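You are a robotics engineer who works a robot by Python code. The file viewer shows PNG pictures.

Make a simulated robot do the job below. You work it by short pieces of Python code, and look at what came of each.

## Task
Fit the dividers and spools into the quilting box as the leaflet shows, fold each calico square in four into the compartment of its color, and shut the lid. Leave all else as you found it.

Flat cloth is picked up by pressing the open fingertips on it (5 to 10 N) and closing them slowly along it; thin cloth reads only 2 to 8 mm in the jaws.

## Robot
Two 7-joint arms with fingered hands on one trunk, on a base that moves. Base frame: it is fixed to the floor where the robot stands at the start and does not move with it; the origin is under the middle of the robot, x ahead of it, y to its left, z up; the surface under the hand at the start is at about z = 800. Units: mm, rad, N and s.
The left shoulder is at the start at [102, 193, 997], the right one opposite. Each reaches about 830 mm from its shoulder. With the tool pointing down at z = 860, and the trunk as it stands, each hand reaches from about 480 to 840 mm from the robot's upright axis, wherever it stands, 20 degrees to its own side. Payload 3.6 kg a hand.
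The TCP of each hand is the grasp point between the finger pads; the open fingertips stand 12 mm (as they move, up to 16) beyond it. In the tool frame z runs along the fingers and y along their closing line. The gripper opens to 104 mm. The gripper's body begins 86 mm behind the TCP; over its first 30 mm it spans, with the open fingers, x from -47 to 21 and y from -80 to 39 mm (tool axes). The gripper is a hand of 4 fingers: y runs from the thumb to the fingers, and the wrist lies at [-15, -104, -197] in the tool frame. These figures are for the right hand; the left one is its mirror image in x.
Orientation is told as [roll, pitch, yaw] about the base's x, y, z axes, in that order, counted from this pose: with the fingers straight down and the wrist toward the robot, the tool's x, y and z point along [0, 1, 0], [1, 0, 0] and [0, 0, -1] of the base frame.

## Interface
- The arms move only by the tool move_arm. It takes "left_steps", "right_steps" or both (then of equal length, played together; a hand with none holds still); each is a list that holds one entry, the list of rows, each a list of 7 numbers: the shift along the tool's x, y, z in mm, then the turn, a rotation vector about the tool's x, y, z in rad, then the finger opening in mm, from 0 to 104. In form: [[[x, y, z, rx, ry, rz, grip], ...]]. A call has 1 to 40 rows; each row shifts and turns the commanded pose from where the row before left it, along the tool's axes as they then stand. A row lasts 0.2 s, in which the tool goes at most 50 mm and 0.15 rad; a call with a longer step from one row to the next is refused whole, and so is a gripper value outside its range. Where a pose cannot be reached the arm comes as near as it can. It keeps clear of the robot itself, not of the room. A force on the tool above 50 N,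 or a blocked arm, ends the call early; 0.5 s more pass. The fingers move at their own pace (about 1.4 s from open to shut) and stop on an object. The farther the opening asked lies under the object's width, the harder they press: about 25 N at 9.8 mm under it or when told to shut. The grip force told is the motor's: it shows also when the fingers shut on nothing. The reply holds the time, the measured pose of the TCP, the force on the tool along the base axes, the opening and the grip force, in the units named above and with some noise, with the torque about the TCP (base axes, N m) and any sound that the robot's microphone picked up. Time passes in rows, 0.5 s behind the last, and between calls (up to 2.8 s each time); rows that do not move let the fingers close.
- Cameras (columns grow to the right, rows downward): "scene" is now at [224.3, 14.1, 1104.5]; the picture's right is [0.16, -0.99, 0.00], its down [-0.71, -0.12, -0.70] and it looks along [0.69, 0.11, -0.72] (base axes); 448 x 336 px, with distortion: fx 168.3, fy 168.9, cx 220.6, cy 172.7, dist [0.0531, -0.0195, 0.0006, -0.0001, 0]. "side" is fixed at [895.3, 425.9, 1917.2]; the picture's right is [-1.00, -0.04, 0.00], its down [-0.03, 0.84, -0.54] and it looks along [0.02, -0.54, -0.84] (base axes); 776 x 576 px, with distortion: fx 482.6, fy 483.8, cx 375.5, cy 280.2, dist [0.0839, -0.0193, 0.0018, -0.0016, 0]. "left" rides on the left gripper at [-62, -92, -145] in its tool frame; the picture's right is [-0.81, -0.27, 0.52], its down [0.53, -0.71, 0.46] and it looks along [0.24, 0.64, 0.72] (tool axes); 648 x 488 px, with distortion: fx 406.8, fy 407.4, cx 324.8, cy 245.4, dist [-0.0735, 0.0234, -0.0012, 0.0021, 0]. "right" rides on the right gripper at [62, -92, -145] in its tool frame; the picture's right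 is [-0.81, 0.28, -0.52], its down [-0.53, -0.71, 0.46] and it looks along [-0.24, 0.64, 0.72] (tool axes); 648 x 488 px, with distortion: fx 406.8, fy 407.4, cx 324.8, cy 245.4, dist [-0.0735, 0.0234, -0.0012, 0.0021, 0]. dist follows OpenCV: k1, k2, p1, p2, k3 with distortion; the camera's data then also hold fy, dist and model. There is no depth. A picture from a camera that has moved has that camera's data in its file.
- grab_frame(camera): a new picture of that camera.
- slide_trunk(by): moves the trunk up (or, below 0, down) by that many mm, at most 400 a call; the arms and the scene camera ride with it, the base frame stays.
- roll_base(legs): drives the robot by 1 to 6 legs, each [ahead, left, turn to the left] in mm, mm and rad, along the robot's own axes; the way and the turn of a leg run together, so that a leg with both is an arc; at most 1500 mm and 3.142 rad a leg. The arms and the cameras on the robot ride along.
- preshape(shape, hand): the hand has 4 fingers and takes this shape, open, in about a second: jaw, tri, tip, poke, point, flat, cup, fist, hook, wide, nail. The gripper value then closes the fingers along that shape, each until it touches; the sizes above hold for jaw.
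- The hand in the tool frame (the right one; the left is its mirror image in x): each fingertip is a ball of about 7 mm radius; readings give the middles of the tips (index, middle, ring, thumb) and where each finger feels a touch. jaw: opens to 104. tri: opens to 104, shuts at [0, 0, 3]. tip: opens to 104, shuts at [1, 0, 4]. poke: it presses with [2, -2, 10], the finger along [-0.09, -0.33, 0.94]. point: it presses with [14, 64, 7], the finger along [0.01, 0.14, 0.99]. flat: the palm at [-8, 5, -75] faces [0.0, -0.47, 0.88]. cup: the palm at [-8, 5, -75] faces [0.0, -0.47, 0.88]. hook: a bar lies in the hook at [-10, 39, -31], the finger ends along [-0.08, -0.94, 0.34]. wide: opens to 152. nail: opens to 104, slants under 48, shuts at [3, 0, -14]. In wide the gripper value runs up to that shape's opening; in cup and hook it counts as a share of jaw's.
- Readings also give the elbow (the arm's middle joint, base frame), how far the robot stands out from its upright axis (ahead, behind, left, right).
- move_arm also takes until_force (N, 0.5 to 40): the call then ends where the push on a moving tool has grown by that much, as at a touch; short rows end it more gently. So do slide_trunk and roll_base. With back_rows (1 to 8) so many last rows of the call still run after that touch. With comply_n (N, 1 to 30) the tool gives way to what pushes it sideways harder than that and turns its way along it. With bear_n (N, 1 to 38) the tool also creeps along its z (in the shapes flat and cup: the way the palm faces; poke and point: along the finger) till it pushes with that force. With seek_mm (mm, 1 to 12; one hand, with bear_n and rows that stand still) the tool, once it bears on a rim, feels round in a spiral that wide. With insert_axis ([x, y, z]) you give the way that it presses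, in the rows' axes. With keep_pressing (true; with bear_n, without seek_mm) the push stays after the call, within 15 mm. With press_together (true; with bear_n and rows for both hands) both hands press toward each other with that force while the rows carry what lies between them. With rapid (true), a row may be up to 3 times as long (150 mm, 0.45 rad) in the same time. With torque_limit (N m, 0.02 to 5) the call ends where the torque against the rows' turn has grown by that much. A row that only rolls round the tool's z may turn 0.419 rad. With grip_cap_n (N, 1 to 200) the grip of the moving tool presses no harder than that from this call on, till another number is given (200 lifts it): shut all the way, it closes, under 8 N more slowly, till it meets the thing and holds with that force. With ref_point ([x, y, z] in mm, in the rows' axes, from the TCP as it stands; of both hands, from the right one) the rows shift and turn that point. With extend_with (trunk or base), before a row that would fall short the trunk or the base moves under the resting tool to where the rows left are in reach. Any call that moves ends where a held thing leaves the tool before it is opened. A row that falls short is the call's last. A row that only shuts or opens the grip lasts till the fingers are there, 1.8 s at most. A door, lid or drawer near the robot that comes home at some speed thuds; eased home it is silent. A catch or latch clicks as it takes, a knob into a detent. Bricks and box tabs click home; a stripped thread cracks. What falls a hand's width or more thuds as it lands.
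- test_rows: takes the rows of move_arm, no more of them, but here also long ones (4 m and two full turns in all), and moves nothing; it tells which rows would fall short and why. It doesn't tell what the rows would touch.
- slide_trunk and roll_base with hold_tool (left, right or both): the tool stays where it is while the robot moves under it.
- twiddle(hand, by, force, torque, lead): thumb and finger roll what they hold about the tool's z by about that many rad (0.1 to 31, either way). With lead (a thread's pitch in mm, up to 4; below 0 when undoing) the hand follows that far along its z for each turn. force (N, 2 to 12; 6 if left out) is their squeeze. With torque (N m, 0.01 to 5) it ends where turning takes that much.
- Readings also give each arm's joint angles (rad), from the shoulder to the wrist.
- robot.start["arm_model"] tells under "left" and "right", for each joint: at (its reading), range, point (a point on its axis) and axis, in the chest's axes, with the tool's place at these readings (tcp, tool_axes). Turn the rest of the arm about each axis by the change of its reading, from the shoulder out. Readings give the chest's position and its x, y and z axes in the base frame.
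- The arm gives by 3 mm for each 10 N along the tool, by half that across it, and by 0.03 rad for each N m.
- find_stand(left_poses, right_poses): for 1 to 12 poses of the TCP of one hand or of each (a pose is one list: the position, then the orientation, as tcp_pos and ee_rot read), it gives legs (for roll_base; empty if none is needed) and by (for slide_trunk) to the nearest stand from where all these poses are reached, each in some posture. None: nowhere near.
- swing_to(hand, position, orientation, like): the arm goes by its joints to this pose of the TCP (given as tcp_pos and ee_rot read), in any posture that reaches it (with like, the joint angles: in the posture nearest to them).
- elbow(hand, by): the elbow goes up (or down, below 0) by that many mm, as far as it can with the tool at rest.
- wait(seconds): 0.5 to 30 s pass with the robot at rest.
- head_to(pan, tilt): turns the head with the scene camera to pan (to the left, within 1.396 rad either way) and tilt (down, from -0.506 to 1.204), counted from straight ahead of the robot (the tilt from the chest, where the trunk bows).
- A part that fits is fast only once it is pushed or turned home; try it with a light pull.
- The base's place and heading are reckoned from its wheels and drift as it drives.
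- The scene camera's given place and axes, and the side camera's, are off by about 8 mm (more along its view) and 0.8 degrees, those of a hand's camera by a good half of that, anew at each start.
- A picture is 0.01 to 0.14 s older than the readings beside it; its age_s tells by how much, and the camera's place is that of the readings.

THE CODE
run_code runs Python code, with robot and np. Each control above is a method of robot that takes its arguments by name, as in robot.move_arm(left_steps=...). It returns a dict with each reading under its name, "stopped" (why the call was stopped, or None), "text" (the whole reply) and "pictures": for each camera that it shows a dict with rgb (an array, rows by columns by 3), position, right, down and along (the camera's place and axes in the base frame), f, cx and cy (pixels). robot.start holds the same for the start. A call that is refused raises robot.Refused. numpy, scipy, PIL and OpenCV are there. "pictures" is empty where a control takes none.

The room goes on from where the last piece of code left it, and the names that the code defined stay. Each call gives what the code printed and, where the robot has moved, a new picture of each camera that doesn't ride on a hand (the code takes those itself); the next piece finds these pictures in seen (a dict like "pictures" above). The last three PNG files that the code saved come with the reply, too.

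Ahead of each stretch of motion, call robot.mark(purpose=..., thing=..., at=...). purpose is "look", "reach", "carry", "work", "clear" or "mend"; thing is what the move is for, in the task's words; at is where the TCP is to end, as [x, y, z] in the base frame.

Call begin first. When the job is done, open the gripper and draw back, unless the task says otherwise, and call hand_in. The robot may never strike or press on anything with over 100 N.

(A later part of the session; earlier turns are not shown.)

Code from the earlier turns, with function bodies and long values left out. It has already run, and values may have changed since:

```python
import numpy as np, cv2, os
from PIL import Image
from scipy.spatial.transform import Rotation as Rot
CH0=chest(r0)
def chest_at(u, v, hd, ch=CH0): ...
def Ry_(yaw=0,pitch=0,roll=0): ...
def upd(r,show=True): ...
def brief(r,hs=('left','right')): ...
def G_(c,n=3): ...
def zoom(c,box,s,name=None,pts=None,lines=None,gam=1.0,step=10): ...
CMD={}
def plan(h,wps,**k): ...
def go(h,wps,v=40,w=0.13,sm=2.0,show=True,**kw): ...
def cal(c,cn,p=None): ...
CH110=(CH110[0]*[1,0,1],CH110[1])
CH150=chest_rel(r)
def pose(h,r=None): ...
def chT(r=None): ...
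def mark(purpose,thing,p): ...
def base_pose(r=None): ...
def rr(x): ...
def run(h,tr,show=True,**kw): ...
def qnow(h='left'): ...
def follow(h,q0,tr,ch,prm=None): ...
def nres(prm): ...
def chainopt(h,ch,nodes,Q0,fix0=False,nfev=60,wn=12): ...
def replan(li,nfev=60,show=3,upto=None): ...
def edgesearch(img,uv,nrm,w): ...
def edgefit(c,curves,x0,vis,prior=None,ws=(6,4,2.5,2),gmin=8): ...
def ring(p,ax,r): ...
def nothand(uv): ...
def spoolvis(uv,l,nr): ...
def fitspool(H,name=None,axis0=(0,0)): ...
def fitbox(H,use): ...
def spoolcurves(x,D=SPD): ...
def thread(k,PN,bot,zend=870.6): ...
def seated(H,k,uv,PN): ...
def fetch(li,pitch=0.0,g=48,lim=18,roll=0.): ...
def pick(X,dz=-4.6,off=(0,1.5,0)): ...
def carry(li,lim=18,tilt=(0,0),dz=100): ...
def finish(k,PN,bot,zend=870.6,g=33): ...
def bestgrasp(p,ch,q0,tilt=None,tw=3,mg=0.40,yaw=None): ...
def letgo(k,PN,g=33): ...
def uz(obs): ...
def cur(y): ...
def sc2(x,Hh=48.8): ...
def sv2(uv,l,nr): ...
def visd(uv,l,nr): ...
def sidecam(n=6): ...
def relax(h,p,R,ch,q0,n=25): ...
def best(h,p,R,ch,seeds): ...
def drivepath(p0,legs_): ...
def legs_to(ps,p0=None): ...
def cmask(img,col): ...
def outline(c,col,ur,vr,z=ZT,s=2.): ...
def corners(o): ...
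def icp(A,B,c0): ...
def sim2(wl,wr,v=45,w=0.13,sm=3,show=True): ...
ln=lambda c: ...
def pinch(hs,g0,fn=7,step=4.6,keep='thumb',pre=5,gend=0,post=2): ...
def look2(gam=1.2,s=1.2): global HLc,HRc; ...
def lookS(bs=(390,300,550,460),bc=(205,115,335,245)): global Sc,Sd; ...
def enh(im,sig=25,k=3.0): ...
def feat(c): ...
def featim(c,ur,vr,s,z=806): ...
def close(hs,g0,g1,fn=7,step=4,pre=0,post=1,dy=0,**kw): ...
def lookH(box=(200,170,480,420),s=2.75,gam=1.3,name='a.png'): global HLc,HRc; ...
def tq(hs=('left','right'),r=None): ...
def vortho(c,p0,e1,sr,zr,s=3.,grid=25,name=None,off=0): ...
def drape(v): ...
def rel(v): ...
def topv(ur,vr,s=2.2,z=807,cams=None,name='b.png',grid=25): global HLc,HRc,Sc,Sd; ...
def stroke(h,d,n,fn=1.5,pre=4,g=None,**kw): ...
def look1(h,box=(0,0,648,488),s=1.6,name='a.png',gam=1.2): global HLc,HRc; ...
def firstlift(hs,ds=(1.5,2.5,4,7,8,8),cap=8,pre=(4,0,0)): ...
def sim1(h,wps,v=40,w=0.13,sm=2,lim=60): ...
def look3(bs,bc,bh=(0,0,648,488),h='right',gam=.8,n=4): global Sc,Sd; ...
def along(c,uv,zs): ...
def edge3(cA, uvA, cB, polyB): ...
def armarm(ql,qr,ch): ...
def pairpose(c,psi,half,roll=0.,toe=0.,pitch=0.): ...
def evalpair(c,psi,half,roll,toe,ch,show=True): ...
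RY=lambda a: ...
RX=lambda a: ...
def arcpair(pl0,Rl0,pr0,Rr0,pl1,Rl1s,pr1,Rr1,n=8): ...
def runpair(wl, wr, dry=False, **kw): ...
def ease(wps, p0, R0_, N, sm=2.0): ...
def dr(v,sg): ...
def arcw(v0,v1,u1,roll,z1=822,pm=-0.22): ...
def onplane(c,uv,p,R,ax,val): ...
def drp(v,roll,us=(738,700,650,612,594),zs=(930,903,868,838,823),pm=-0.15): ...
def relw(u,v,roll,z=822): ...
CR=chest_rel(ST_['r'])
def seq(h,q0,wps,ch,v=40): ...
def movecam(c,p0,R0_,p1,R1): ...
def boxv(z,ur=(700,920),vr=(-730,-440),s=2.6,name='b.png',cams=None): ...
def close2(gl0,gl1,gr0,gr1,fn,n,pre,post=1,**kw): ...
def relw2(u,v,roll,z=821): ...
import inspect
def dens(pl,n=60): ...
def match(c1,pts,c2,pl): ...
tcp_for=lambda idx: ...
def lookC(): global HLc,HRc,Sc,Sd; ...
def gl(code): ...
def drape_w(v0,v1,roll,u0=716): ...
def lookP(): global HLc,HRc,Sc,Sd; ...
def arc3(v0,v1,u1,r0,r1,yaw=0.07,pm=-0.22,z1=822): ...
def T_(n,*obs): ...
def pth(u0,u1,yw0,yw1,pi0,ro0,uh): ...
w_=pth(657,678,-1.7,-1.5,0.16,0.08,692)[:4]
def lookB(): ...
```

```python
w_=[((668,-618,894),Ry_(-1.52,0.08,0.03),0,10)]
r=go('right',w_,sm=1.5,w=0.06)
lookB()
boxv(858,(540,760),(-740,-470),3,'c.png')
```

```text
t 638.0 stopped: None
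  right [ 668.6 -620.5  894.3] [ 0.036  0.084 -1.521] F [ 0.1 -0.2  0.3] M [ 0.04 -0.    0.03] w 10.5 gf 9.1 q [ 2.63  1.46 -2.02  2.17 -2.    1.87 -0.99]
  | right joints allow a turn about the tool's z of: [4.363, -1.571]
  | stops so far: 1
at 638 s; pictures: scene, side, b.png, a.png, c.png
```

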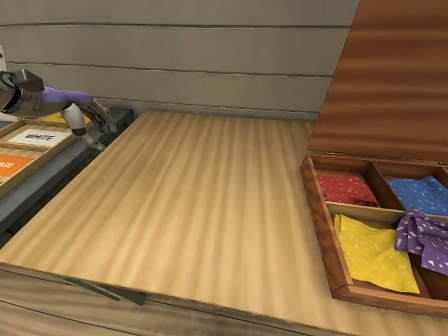

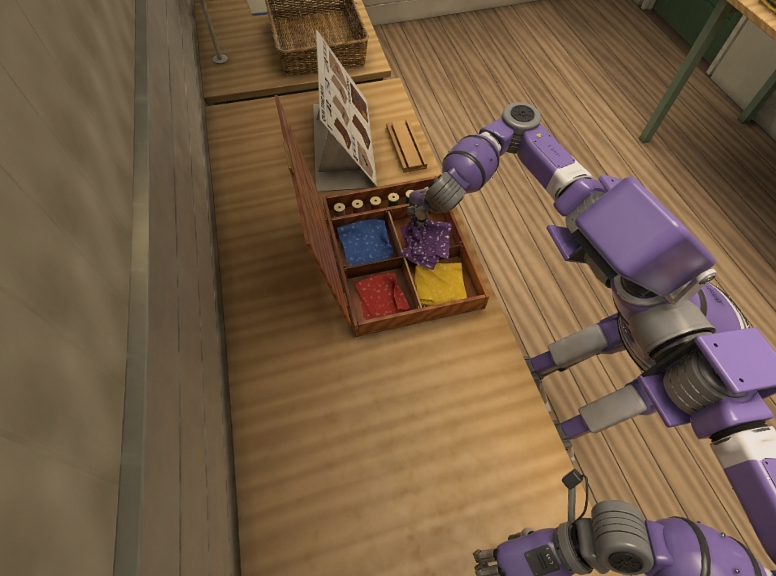

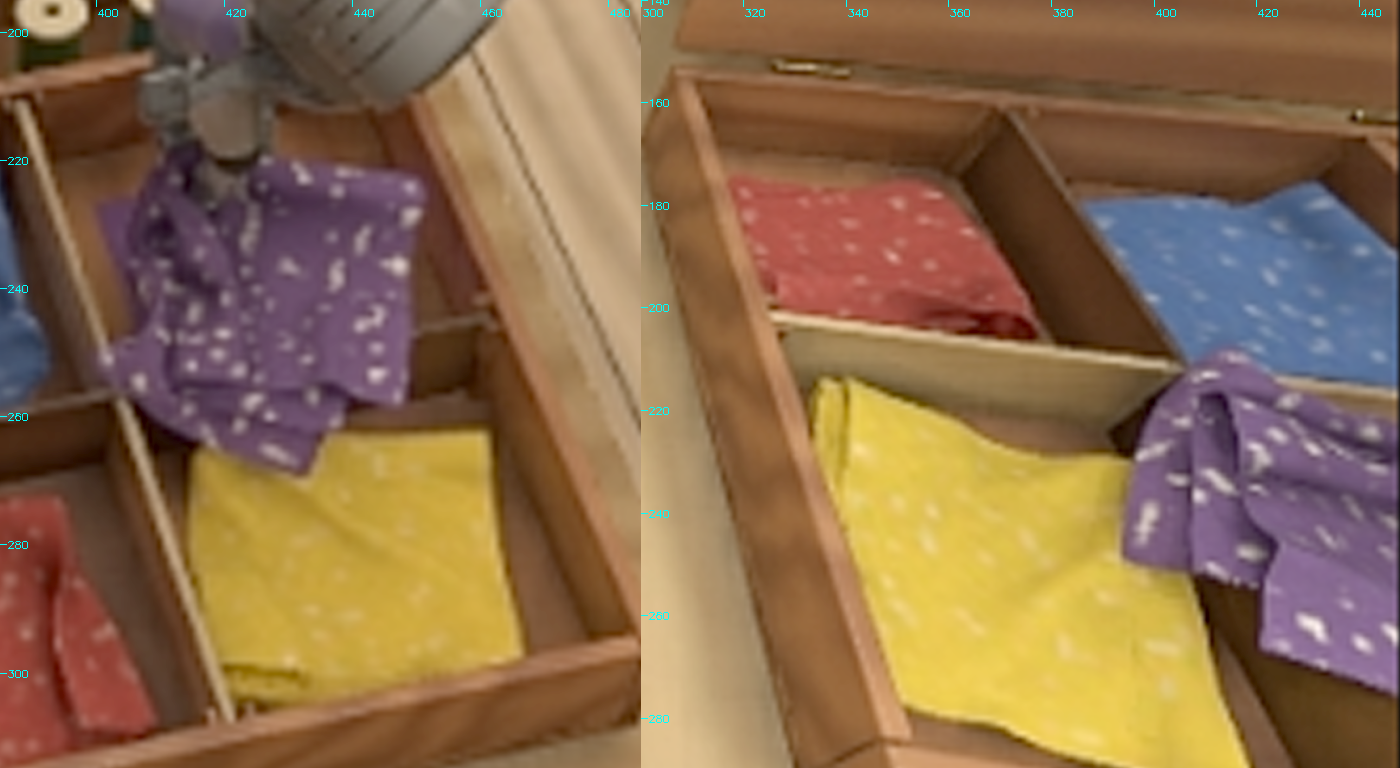

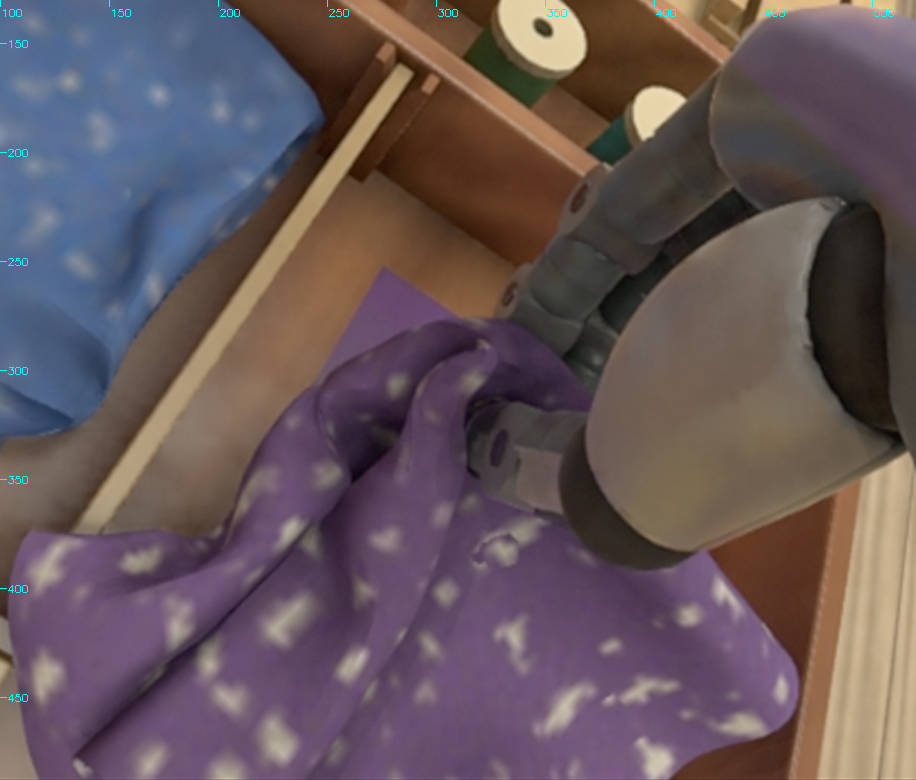

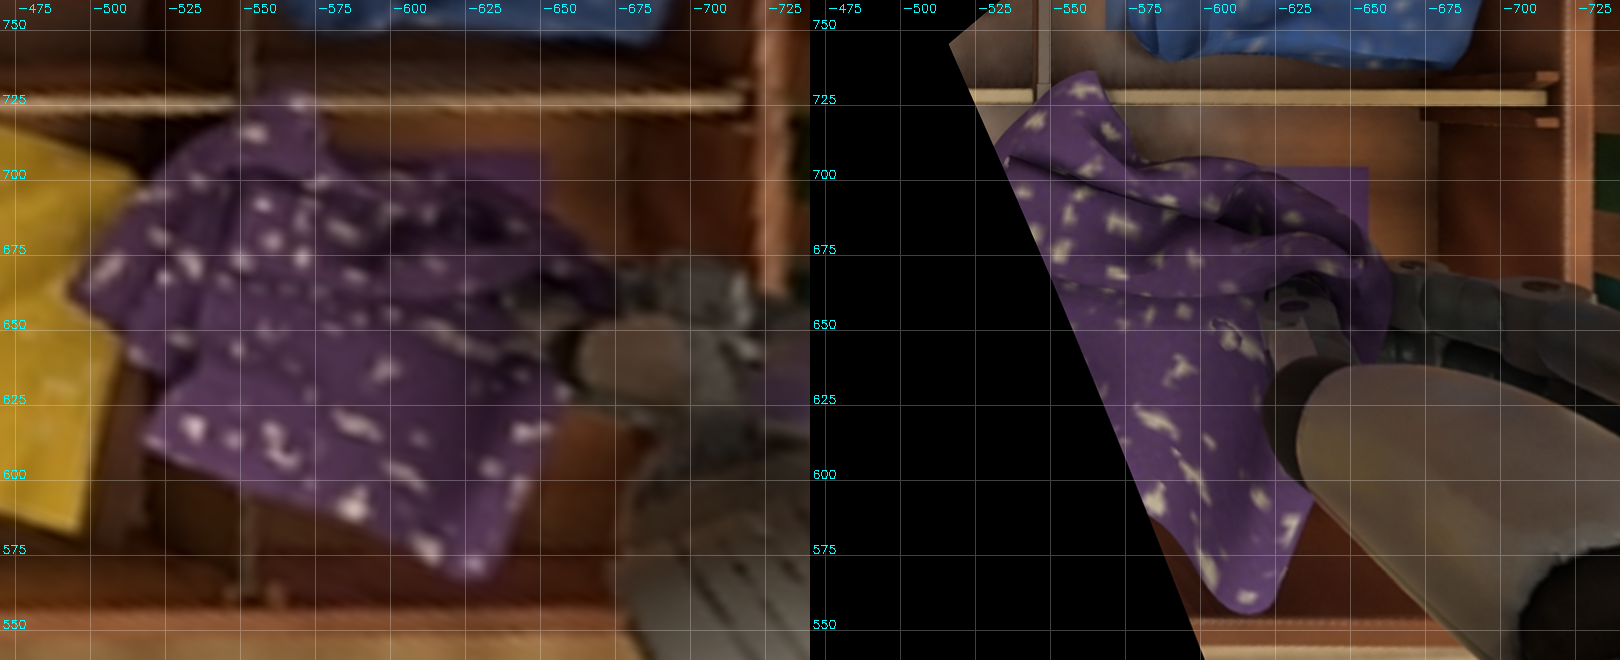

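```python
print(CH0[0],CH110[0],CH150[0],CR[0],[np.round(np.arcsin(-c[1][2,0]),3) for c in (CH0,CH110,CH150,CR)],chT()[0],base_pose())
q0=qnow('right')
def arcpts(C,Pend,yw0,yw1,back=22,Rr=132):
    C=np.array(C,float);Pend=np.array(Pend,float);d=Pend[:2]-C[:2];L=np.linalg.norm(d);d/=L;out=[]
    for s,z,f in [(-back+12,990,0),(20,975,0),(60,950,.2),(95,915,.5),(120,878,.8),(L,845,1)]:
        out.append(((C[0]+d[0]*s,C[1]+d[1]*s,z),Ry_(yw0+(yw1-yw0)*f,0.12*(1-f))))
    return out
A1=arcpts((590,-556),(682,-662),-1.3,-1.48);A0=arcpts((572,-685),(676,-594),0.27,0.09)
for nm,AA in (('Y-1.5',A1),('Y0',A0)):
    for cn,ch_ in (('now',chT()),('150',chest_at(254.6,-195.8,0.007,CH150)),('back80',chest_at(174.6,-195.8,0.007,CR))):
        Q,e,mc=seq('right',q0,[((660,-600,975),Ry_(-1.5,0.1))]+AA,ch_);print(nm,cn,e,mc,Q[-1].round(2))
    rows,_=plan('right',[((665,-600,960),Ry_(-1.5,0.1),0)]+[(a[0],a[1],0) for a in AA],v=40,sm=1);print(len(rows),robot.test_rows(right_steps=[rows[:40]])['text'].split('\n')[0])
```

```text
[  86.     0.4 1009.5] [  65.131    0.    1111.3  ] [  58.57    1.77 1150.1 ] [  70.722   -1.907 1095.3  ] [np.float64(0.664), np.float64(0.569), np.float64(0.527), np.float64(0.585)] [ 325.561 -198.144 1093.5  ] (np.float64(255.0621766372861), np.float64(-196.01741143014246), np.float64(0.0066464807444786))
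Y-1.5 now 63 {'marg': 0.03} [ 2.46  1.46 -2.03  2.06 -2.18  1.74 -1.06]
Y-1.5 150 1 {'marg': 0.0} [ 2.34  1.38 -2.17  1.96 -2.22  1.57 -0.96]
Y-1.5 back80 0 {'marg': 0.01} [ 2.46  1.2  -2.09  1.74 -2.08  1.61 -1.09]
11 right hand would fall short: row 3, 4, 5 (row 3: joint 1, 6 at its end (1 is at the shoulder); short by 11.0 mm and 0.017 rad; another posture of the arm reaches the last pose; with extend_with the robot looks for a place from which the rows are in reach)
Y0 now 113 {'marg': 0.04} [ 2.34  1.82 -1.86  2.2  -1.91  0.89 -2.76]
Y0 150 90 {'marg': 0.0} [ 0.09  2.37 -0.55  2.05 -1.49 -0.22 -2.63]
Y0 back80 170 {'marg': 0.03} [-0.33  1.59  0.77  1.94 -1.86  0.82 -2.72]
22 right hand would fall short: row 14, 15, 16 (row 14: joint 7 at its end (1 is at the shoulder); short by 4.0 mm and 0.052 rad; another posture of the arm reaches the last pose; with extend_with the robot looks for a place from which the rows are in reach)
at 638 s; pictures: scene, side
```

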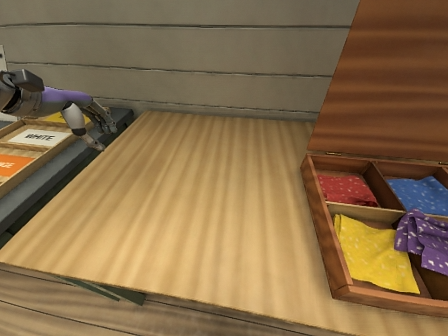

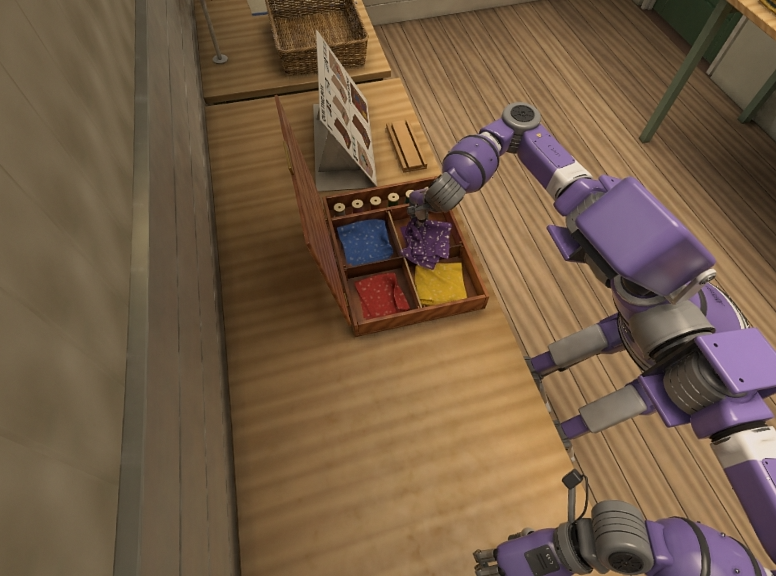

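```python
def chest_h(dz):
    zs=[CH0[0][2],CR[0][2],CH110[0][2],CH150[0][2]];z=CR[0][2]+dz
    x=np.polyval(np.polyfit(zs,[86,70.7,65.1,58.6],1),z);b=np.polyval(np.polyfit(zs,[.664,.585,.569,.527],1),z)
    return (np.array([x,0,z]),Rot.from_euler('y',b).as_matrix())
DG=[((618,-536,1008),Ry_(-1.33,0.1),0,20),((624,-550,980),Ry_(-1.33,0.12),0,14),((639,-579,955),Ry_(-1.36,0.12),0,14),((657,-612,925),Ry_(-1.4,0.08),0,14),((672,-640,890),Ry_(-1.45,0.02),0,12),((682,-663,850),Ry_(-1.48,-0.08),0,10)]
for dz in (60,100,140):
    ch_=chest_at(255,-196,0.007,chest_h(dz))
    q=qnow('right');Q,e,mc=seq('right',q,[((668,-620,894+dz),Ry_(-1.52,0.08,0.03))],ch_)
    Q,e,mc=seq('right',Q[-1],[(a[0],a[1]) for a in DG],ch_);print(dz,e,mc,Q[-1].round(2),Q.max(0).round(2))
```

```text
60 0 {'marg': 0.01} [ 2.31  1.34 -2.17  1.99 -2.29  1.63 -0.9 ] [ 2.66  1.47 -1.93  2.4  -1.79  1.99 -0.89]
100 0 {'marg': 0.12} [ 2.14  1.27 -2.17  1.9  -2.32  1.53 -0.83] [ 2.63  1.43 -2.09  2.39 -1.88  1.89 -0.82]
140 0 {'marg': 0.15} [ 1.99  1.19 -2.17  1.8  -2.34  1.45 -0.77] [ 2.59  1.38 -2.17  2.36 -1.96  1.8  -0.76]
at 638 s; pictures: none, as the robot has not moved
```

```python
mark('mend','purple calico square',(668,-620,1004))
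r=robot.slide_trunk(by=110);upd(r,False);CMD.clear();brief(r);print(chT()[0]-np.r_[base_pose()[:2],0],np.arcsin(-chT()[1][2,0]))
look3((385,175,485,295),(330,160,448,310),(100,130,520,488),gam=.7)
Q=sim1('right',DG,lim=30)
```

```text
t 640.6 stopped: None
  left [ 759.2  149.  1067.3] [-0.202 -0.094  0.204] F [ 0.4  0.3 -0.1] M [-0.02 -0.    0.  ] w 50.0 gf 0.0 q [ 2.11  1.49 -1.46  2.05  1.25 -1.09  0.9 ]
  right [ 669.6 -618.3 1001.6] [ 0.036  0.084 -1.521] F [ 0.   0.1 -0.3] M [ 0.01 -0.02  0.  ] w 10.5 gf 8.6 q [ 1.68  1.4  -1.12  2.09 -2.08  1.97 -1.05]
  | stops so far: 1
[  49.582   -1.369 1197.6  ] 0.46117426083475366
right 25 rows {'box': (11, 24, 1), 'marg': 0.0} err 0.0 [ 1.95  1.29 -1.98  1.9  -2.35  1.57 -0.86] arm-arm 269 | every row is in reach
at 641 s; pictures: scene, side, b.png, a.png
```

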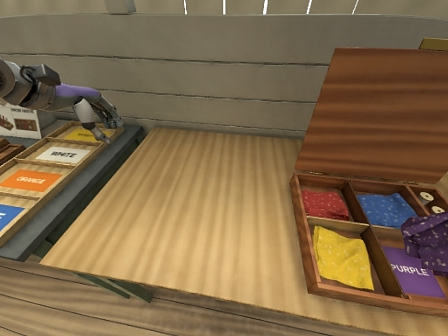

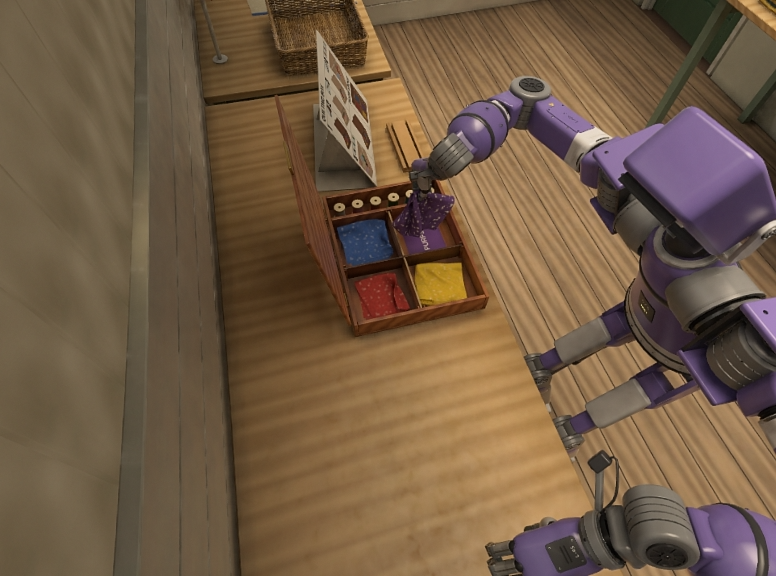

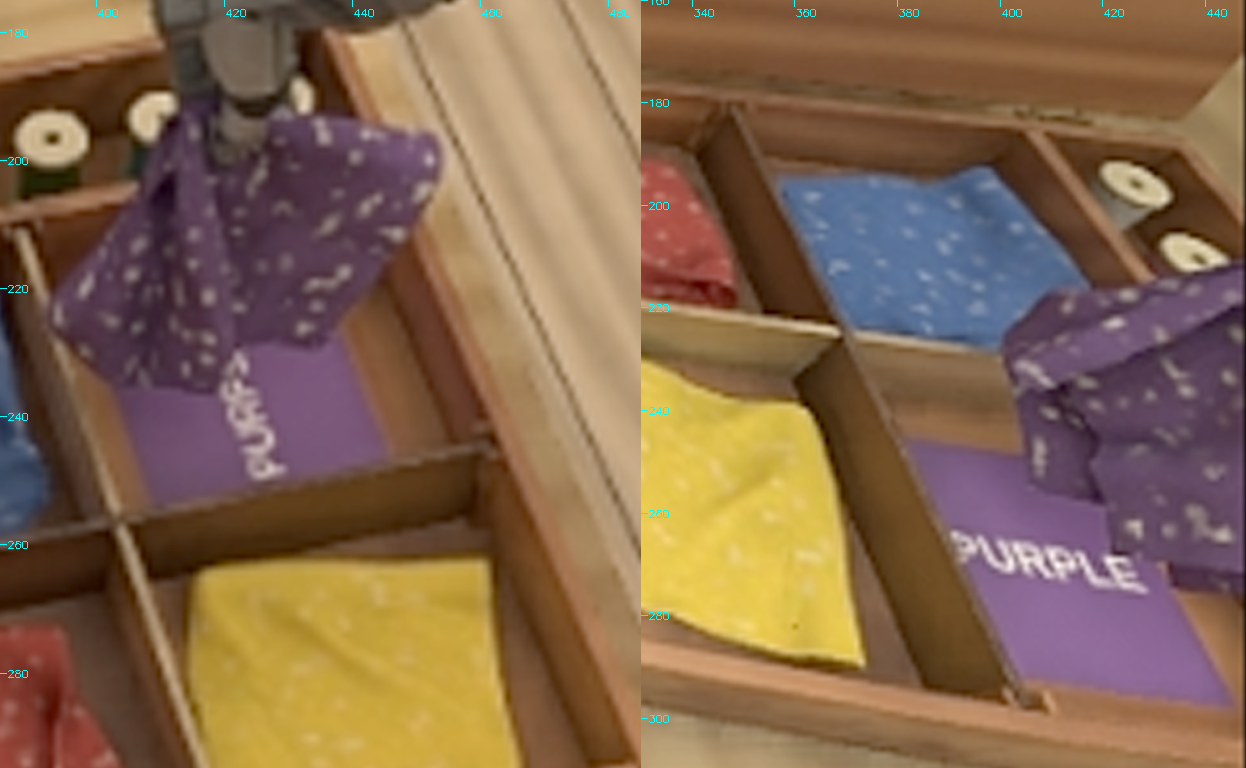

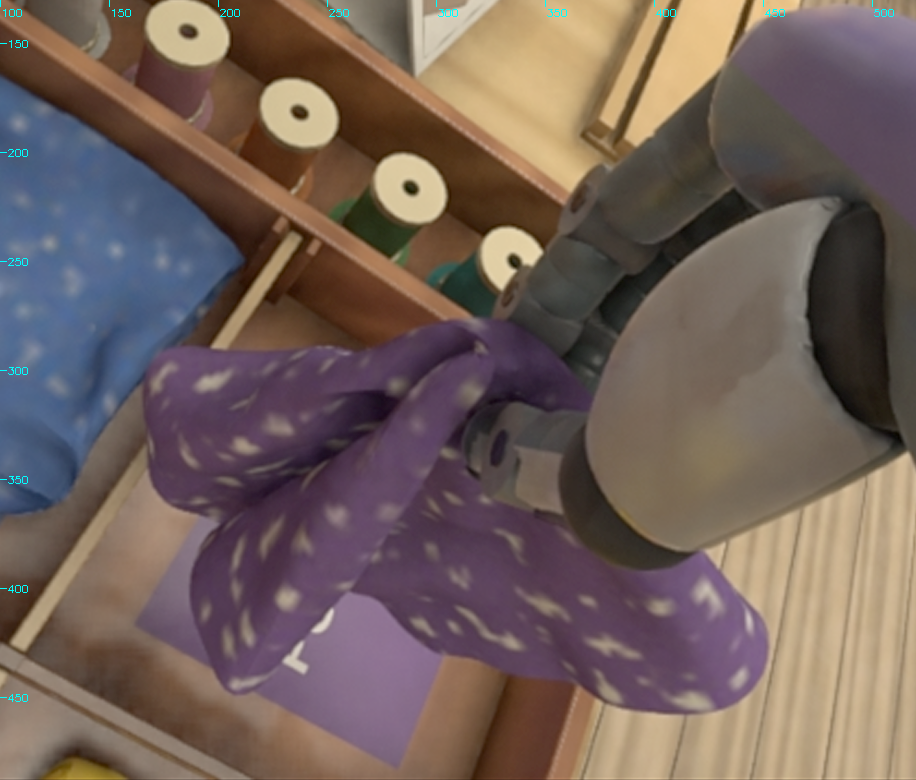

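```python
Sd=sidecam(10);Sc=cal(G_('scene',10),'scene');HRc=cal(G_('right',4),'right');g=pose('right')[0]
T_('left lobe tip',(HRc,(210,446)),(Sc,(405,234)),(Sd,(419,235)))
T_('left lobe tip',(HRc,(210,446)),(Sc,(405,234)))
T_('lobe speck',(HRc,(231,405)),(Sc,(416.5,227)))
T_('lobe speck',(HRc,(231,405)),(Sd,(417.5,222)))
T_('P2',(HRc,(301,431)),(Sc,(422,268)))
T_('P2 speck',(HRc,(293,417)),(Sc,(426,263)))
T_('P2 speck sd',(HRc,(293,417)),(Sd,(429,227)))
T_('P4',(Sd,(404,235)),(Sc,(406,254)))
T_('far tip',(HRc,(170,296)),(Sd,(394,224)))
a=zoom(HRc,(150,260,470,488),3.2,step=20,gam=.55);Image.fromarray(a).save('a.png')
b=zoom(Sd,(385,180,460,245),12,gam=.5);c=zoom(Sc,(390,205,448,285),9.8,gam=.5);n=min(len(b),len(c));Image.fromarray(np.concatenate([b[:n],c[:n]],1)).save('b.png')
```

```text
left lobe tip [ 679. -565.  919.] [3.8 4.6 3.7] rel [  9.  54. -82.] d 99 Sc [[402. 233.]] Sd [[420. 235.]] R [[213. 439.]]
left lobe tip [ 676. -563.  922.] [3.5 3.5] rel [  7.  55. -80.] d 97 Sc [[403. 233.]] Sd [[422. 235.]] R [[217. 444.]]
lobe speck [ 683. -580.  942.] [0.2 0.2] rel [ 14.  39. -59.] d 72 Sc [[416. 227.]] Sd [[418. 225.]] R [[231. 405.]]
lobe speck [ 687. -576.  961.] [0.4 0.4] rel [ 17.  43. -41.] d 62 Sc [[420. 221.]] Sd [[417. 222.]] R [[232. 406.]]
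P2 [ 620. -599.  882.] [0.3 0.3] rel [ -50.   19. -119.] d 131 Sc [[422. 268.]] Sd [[437. 230.]] R [[301. 431.]]
P2 speck [ 630. -604.  890.] [2. 2.] rel [ -40.   14. -112.] d 120 Sc [[425. 262.]] Sd [[433. 227.]] R [[296. 416.]]
P2 speck sd [ 640. -599.  902.] [3.7 3.7] rel [-30.  19. -99.] d 106 Sc [[424. 255.]] Sd [[430. 226.]] R [[287. 415.]]
P4 [ 691. -664.  797.] [2.5 2.5] rel [  21.  -45. -204.] d 210 Sc [[407. 254.]] Sd [[404. 236.]] R [[225. 328.]]
far tip [ 738. -618.  920.] [2.2 2.2] rel [ 69.   1. -82.] d 107 Sc [[413. 213.]] Sd [[393. 224.]] R [[171. 300.]]
at 641 s; pictures: a.png, b.png
```

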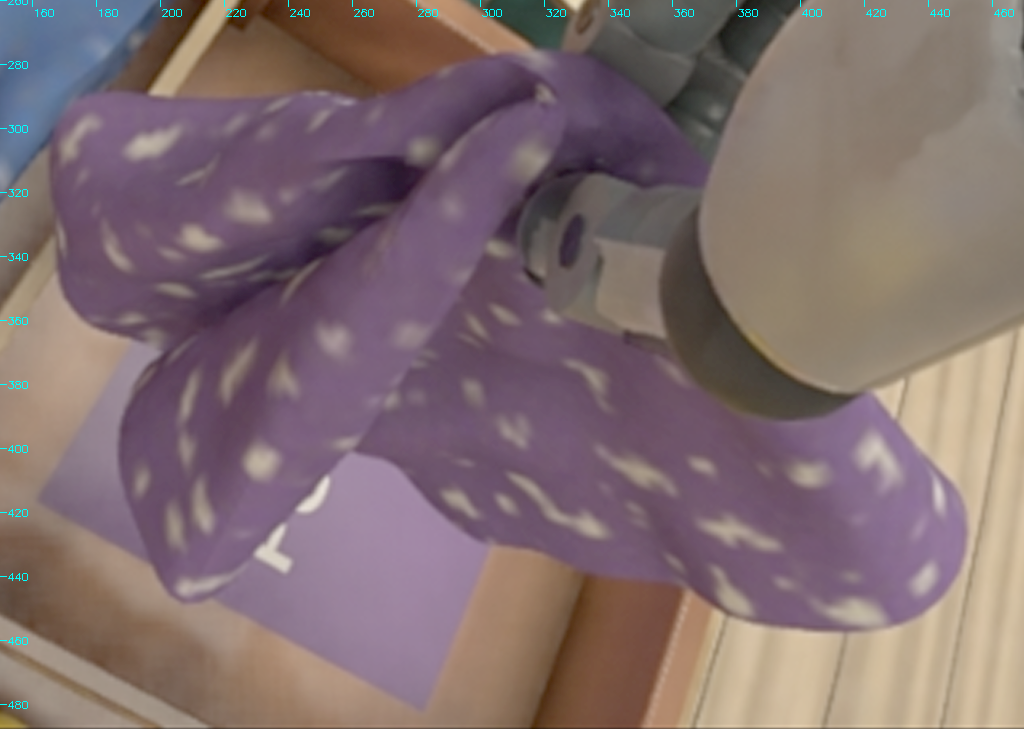

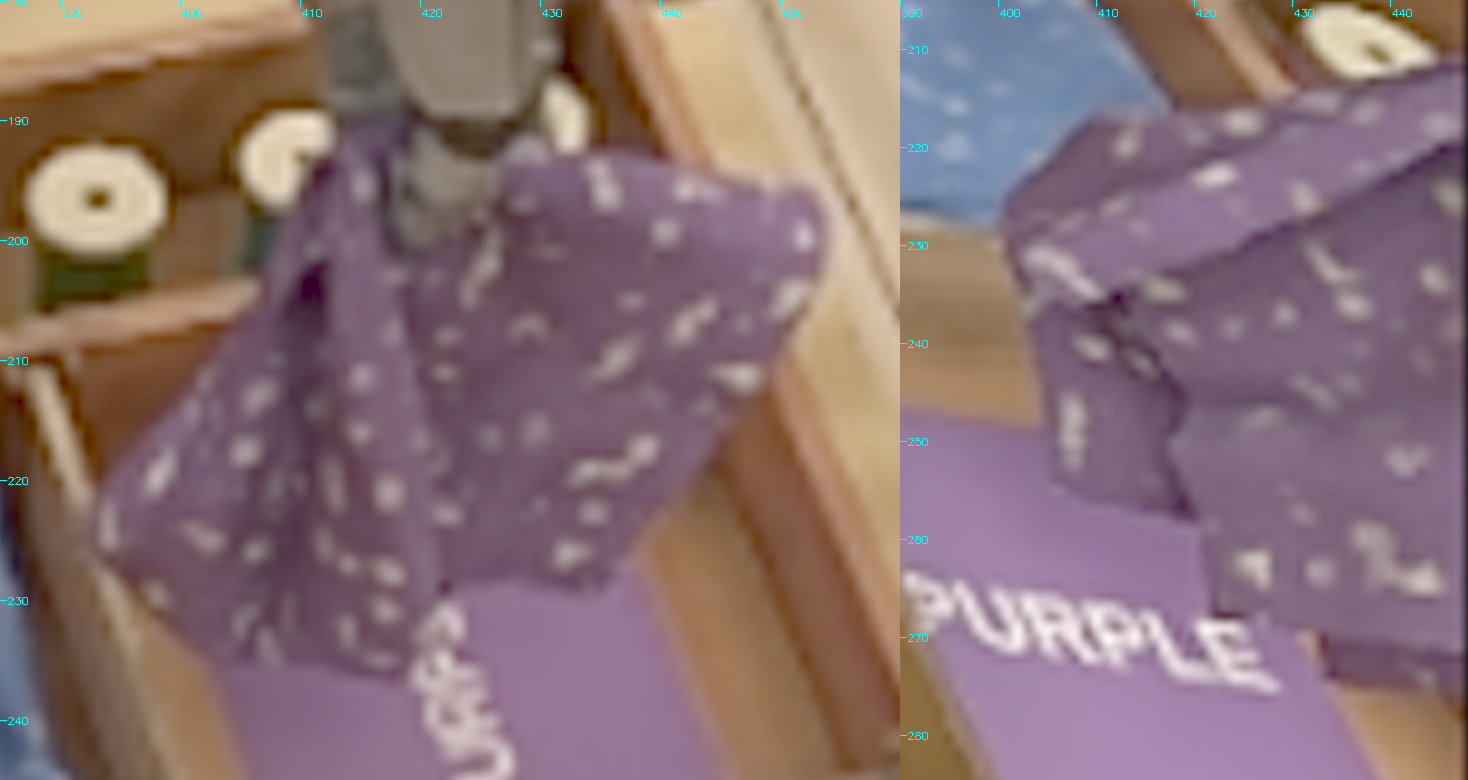

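```python
DG=[((620,-536,1008),Ry_(-1.52,0.1),0,18),((624,-550,980),Ry_(-1.55,0.12),0,12),((639,-579,955),Ry_(-1.58,0.12),0,12),((657,-612,925),Ry_(-1.6,0.08),0,12),((672,-640,890),Ry_(-1.58,0.02),0,12),((682,-663,850),Ry_(-1.55,-0.08),0,10)]
Q=sim1('right',DG,lim=30)
mark('carry','purple calico square',(682,-663,850))
r=go('right',DG[:4],sm=2)
def lookB2():
    look3((385,185,485,305),(350,190,448,310),(100,130,520,488),gam=.65)
    boxv(858,(540,760),(-740,-470),3,'c.png')
lookB2()
```

```text
right 27 rows {'box': (11, 26, 1), 'marg': 0.01} err 0.0 [ 2.11  1.24 -2.17  1.87 -2.27  1.56 -0.77] arm-arm 269 | every row is in reach
t 644.8 stopped: None
  right [ 659.4 -612.3  926.7] [-0.002  0.078 -1.598] F [-0.4  0.5  0. ] M [ 0.    0.   -0.02] w 10.5 gf 8.6 q [ 2.11  1.37 -1.85  2.09 -2.07  1.78 -0.82]
  | right joints allow a turn about the tool's z of: [4.363, -1.745]
  | stops so far: 1
at 645 s; pictures: scene, side, b.png, a.png, c.png
```

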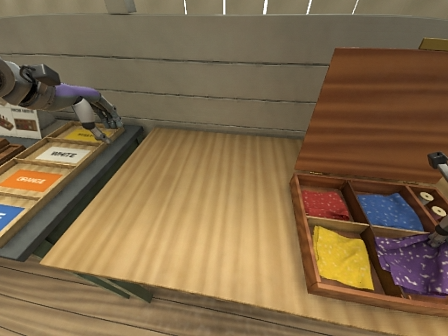

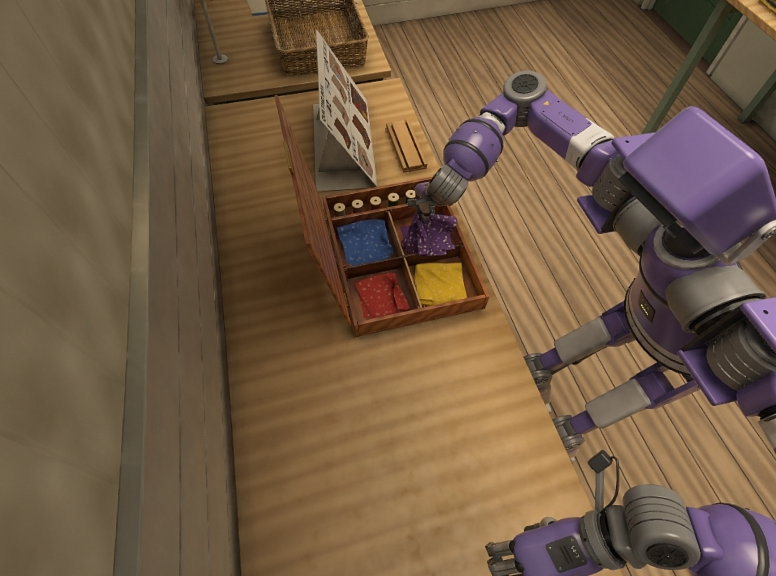

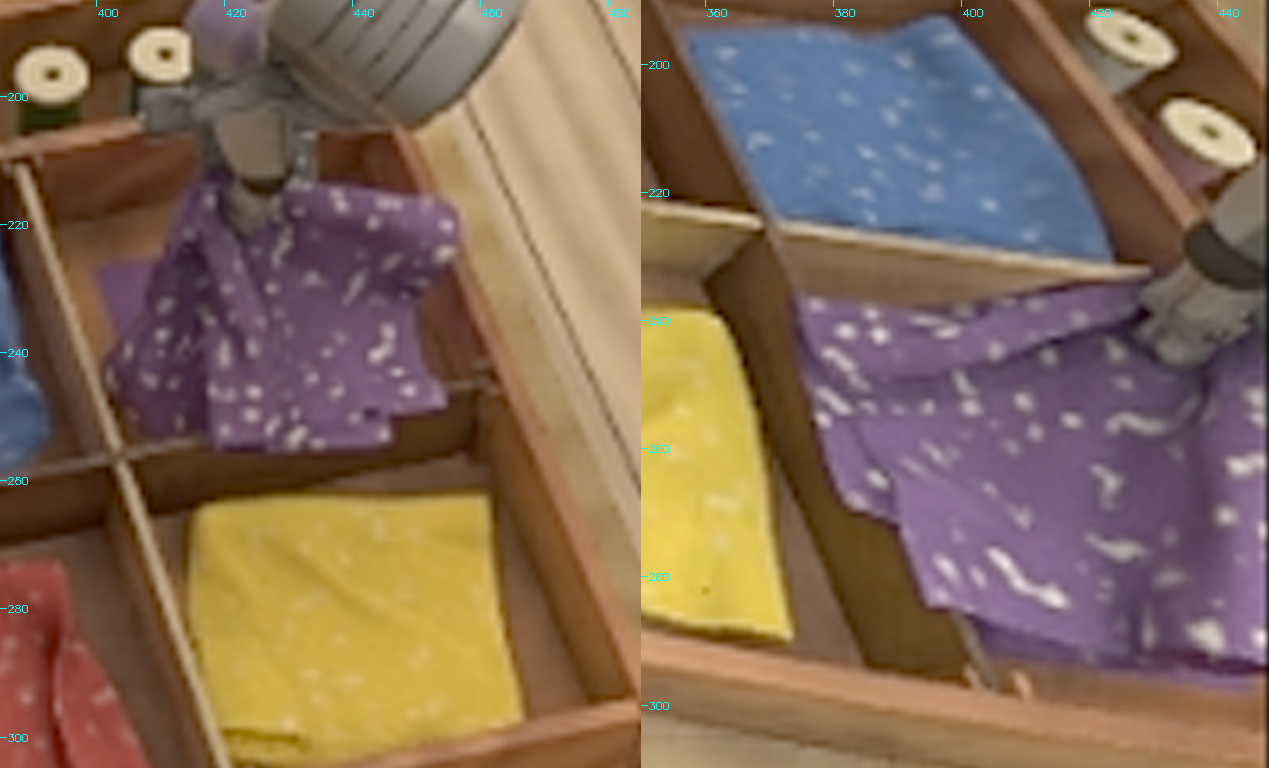

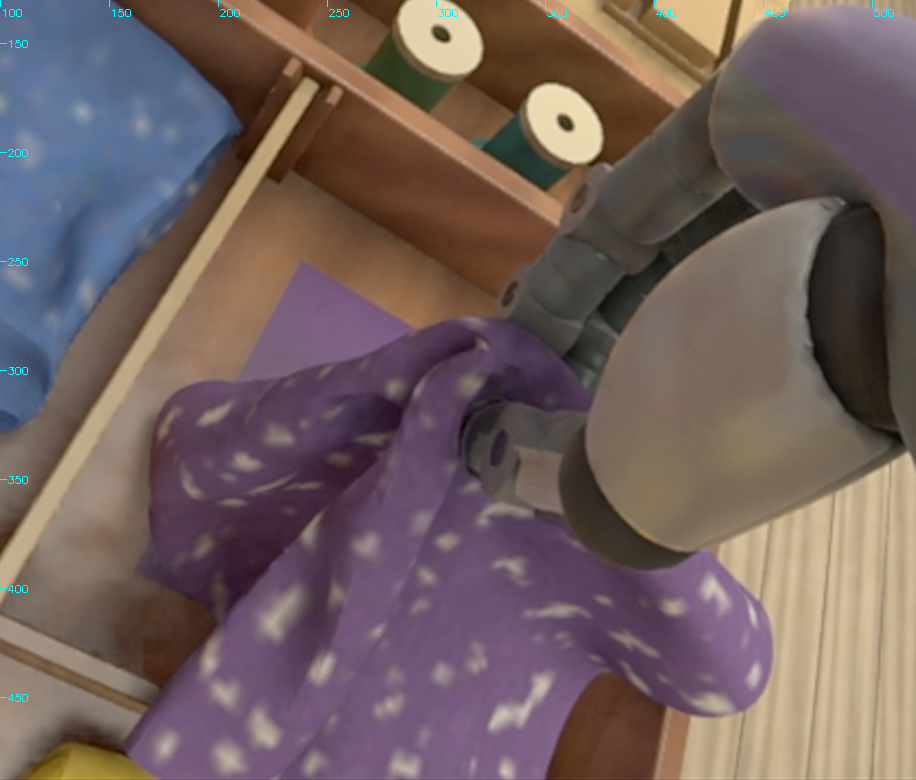

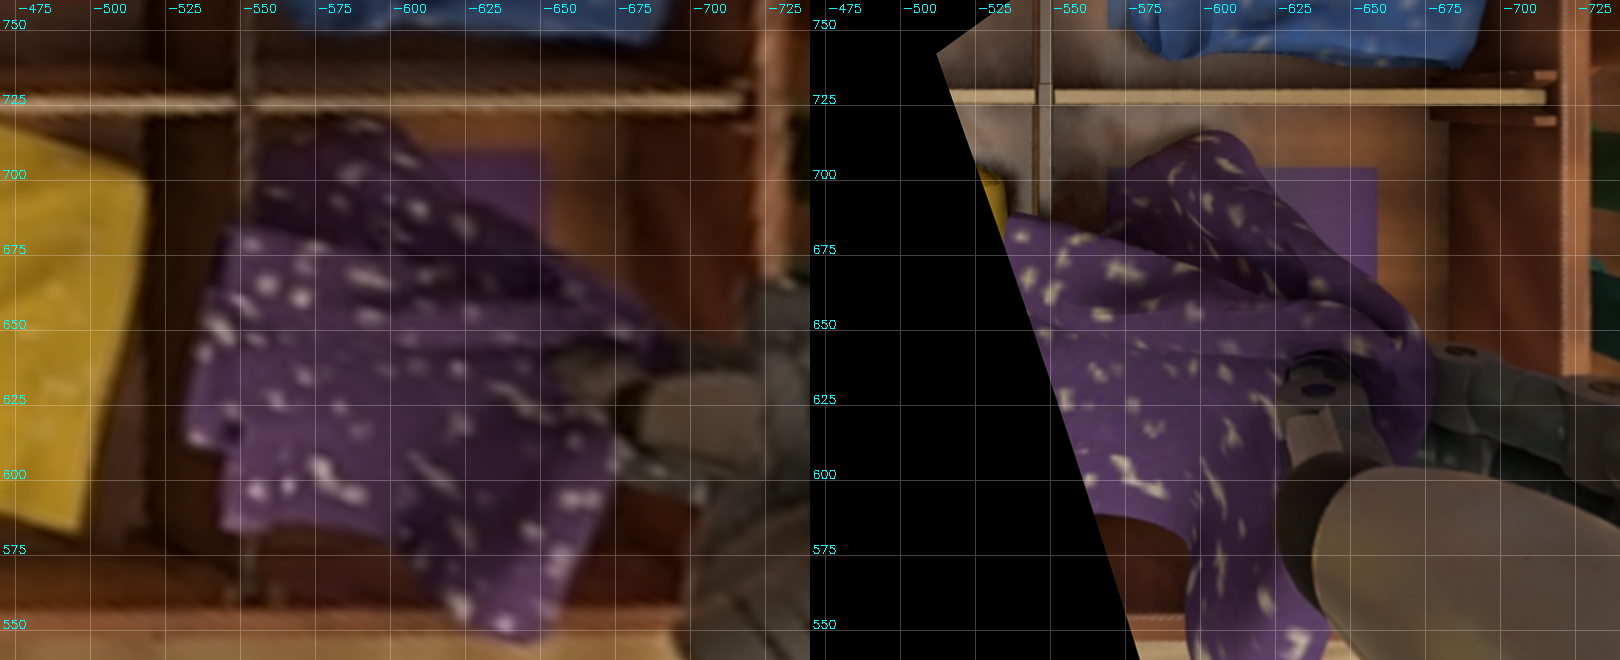

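```python
r=go('right',[((673,-640,890),Ry_(-1.58,0.02),0,12),((682,-658,860),Ry_(-1.55,-0.05),0,10)],sm=1.5)
def lookB2(z=830):
    look3((385,185,485,305),(350,190,448,310),(100,130,520,488),gam=.6)
    boxv(z,(540,760),(-740,-490),3.2,'c.png')
lookB2()
```

```text
t 647.4 stopped: None
  right [ 682.7 -658.9  861.5] [ 0.001 -0.05  -1.546] F [ 0.3  0.6 -0.8] M [ 0.04 -0.01 -0.02] w 10.5 gf 9.1 q [ 2.    1.28 -1.98  1.89 -2.28  1.61 -0.84]
  | right joints allow a turn about the tool's z of: [4.363, -1.571]
  | stops so far: 1
at 648 s; pictures: scene, side, b.png, a.png, c.png
```

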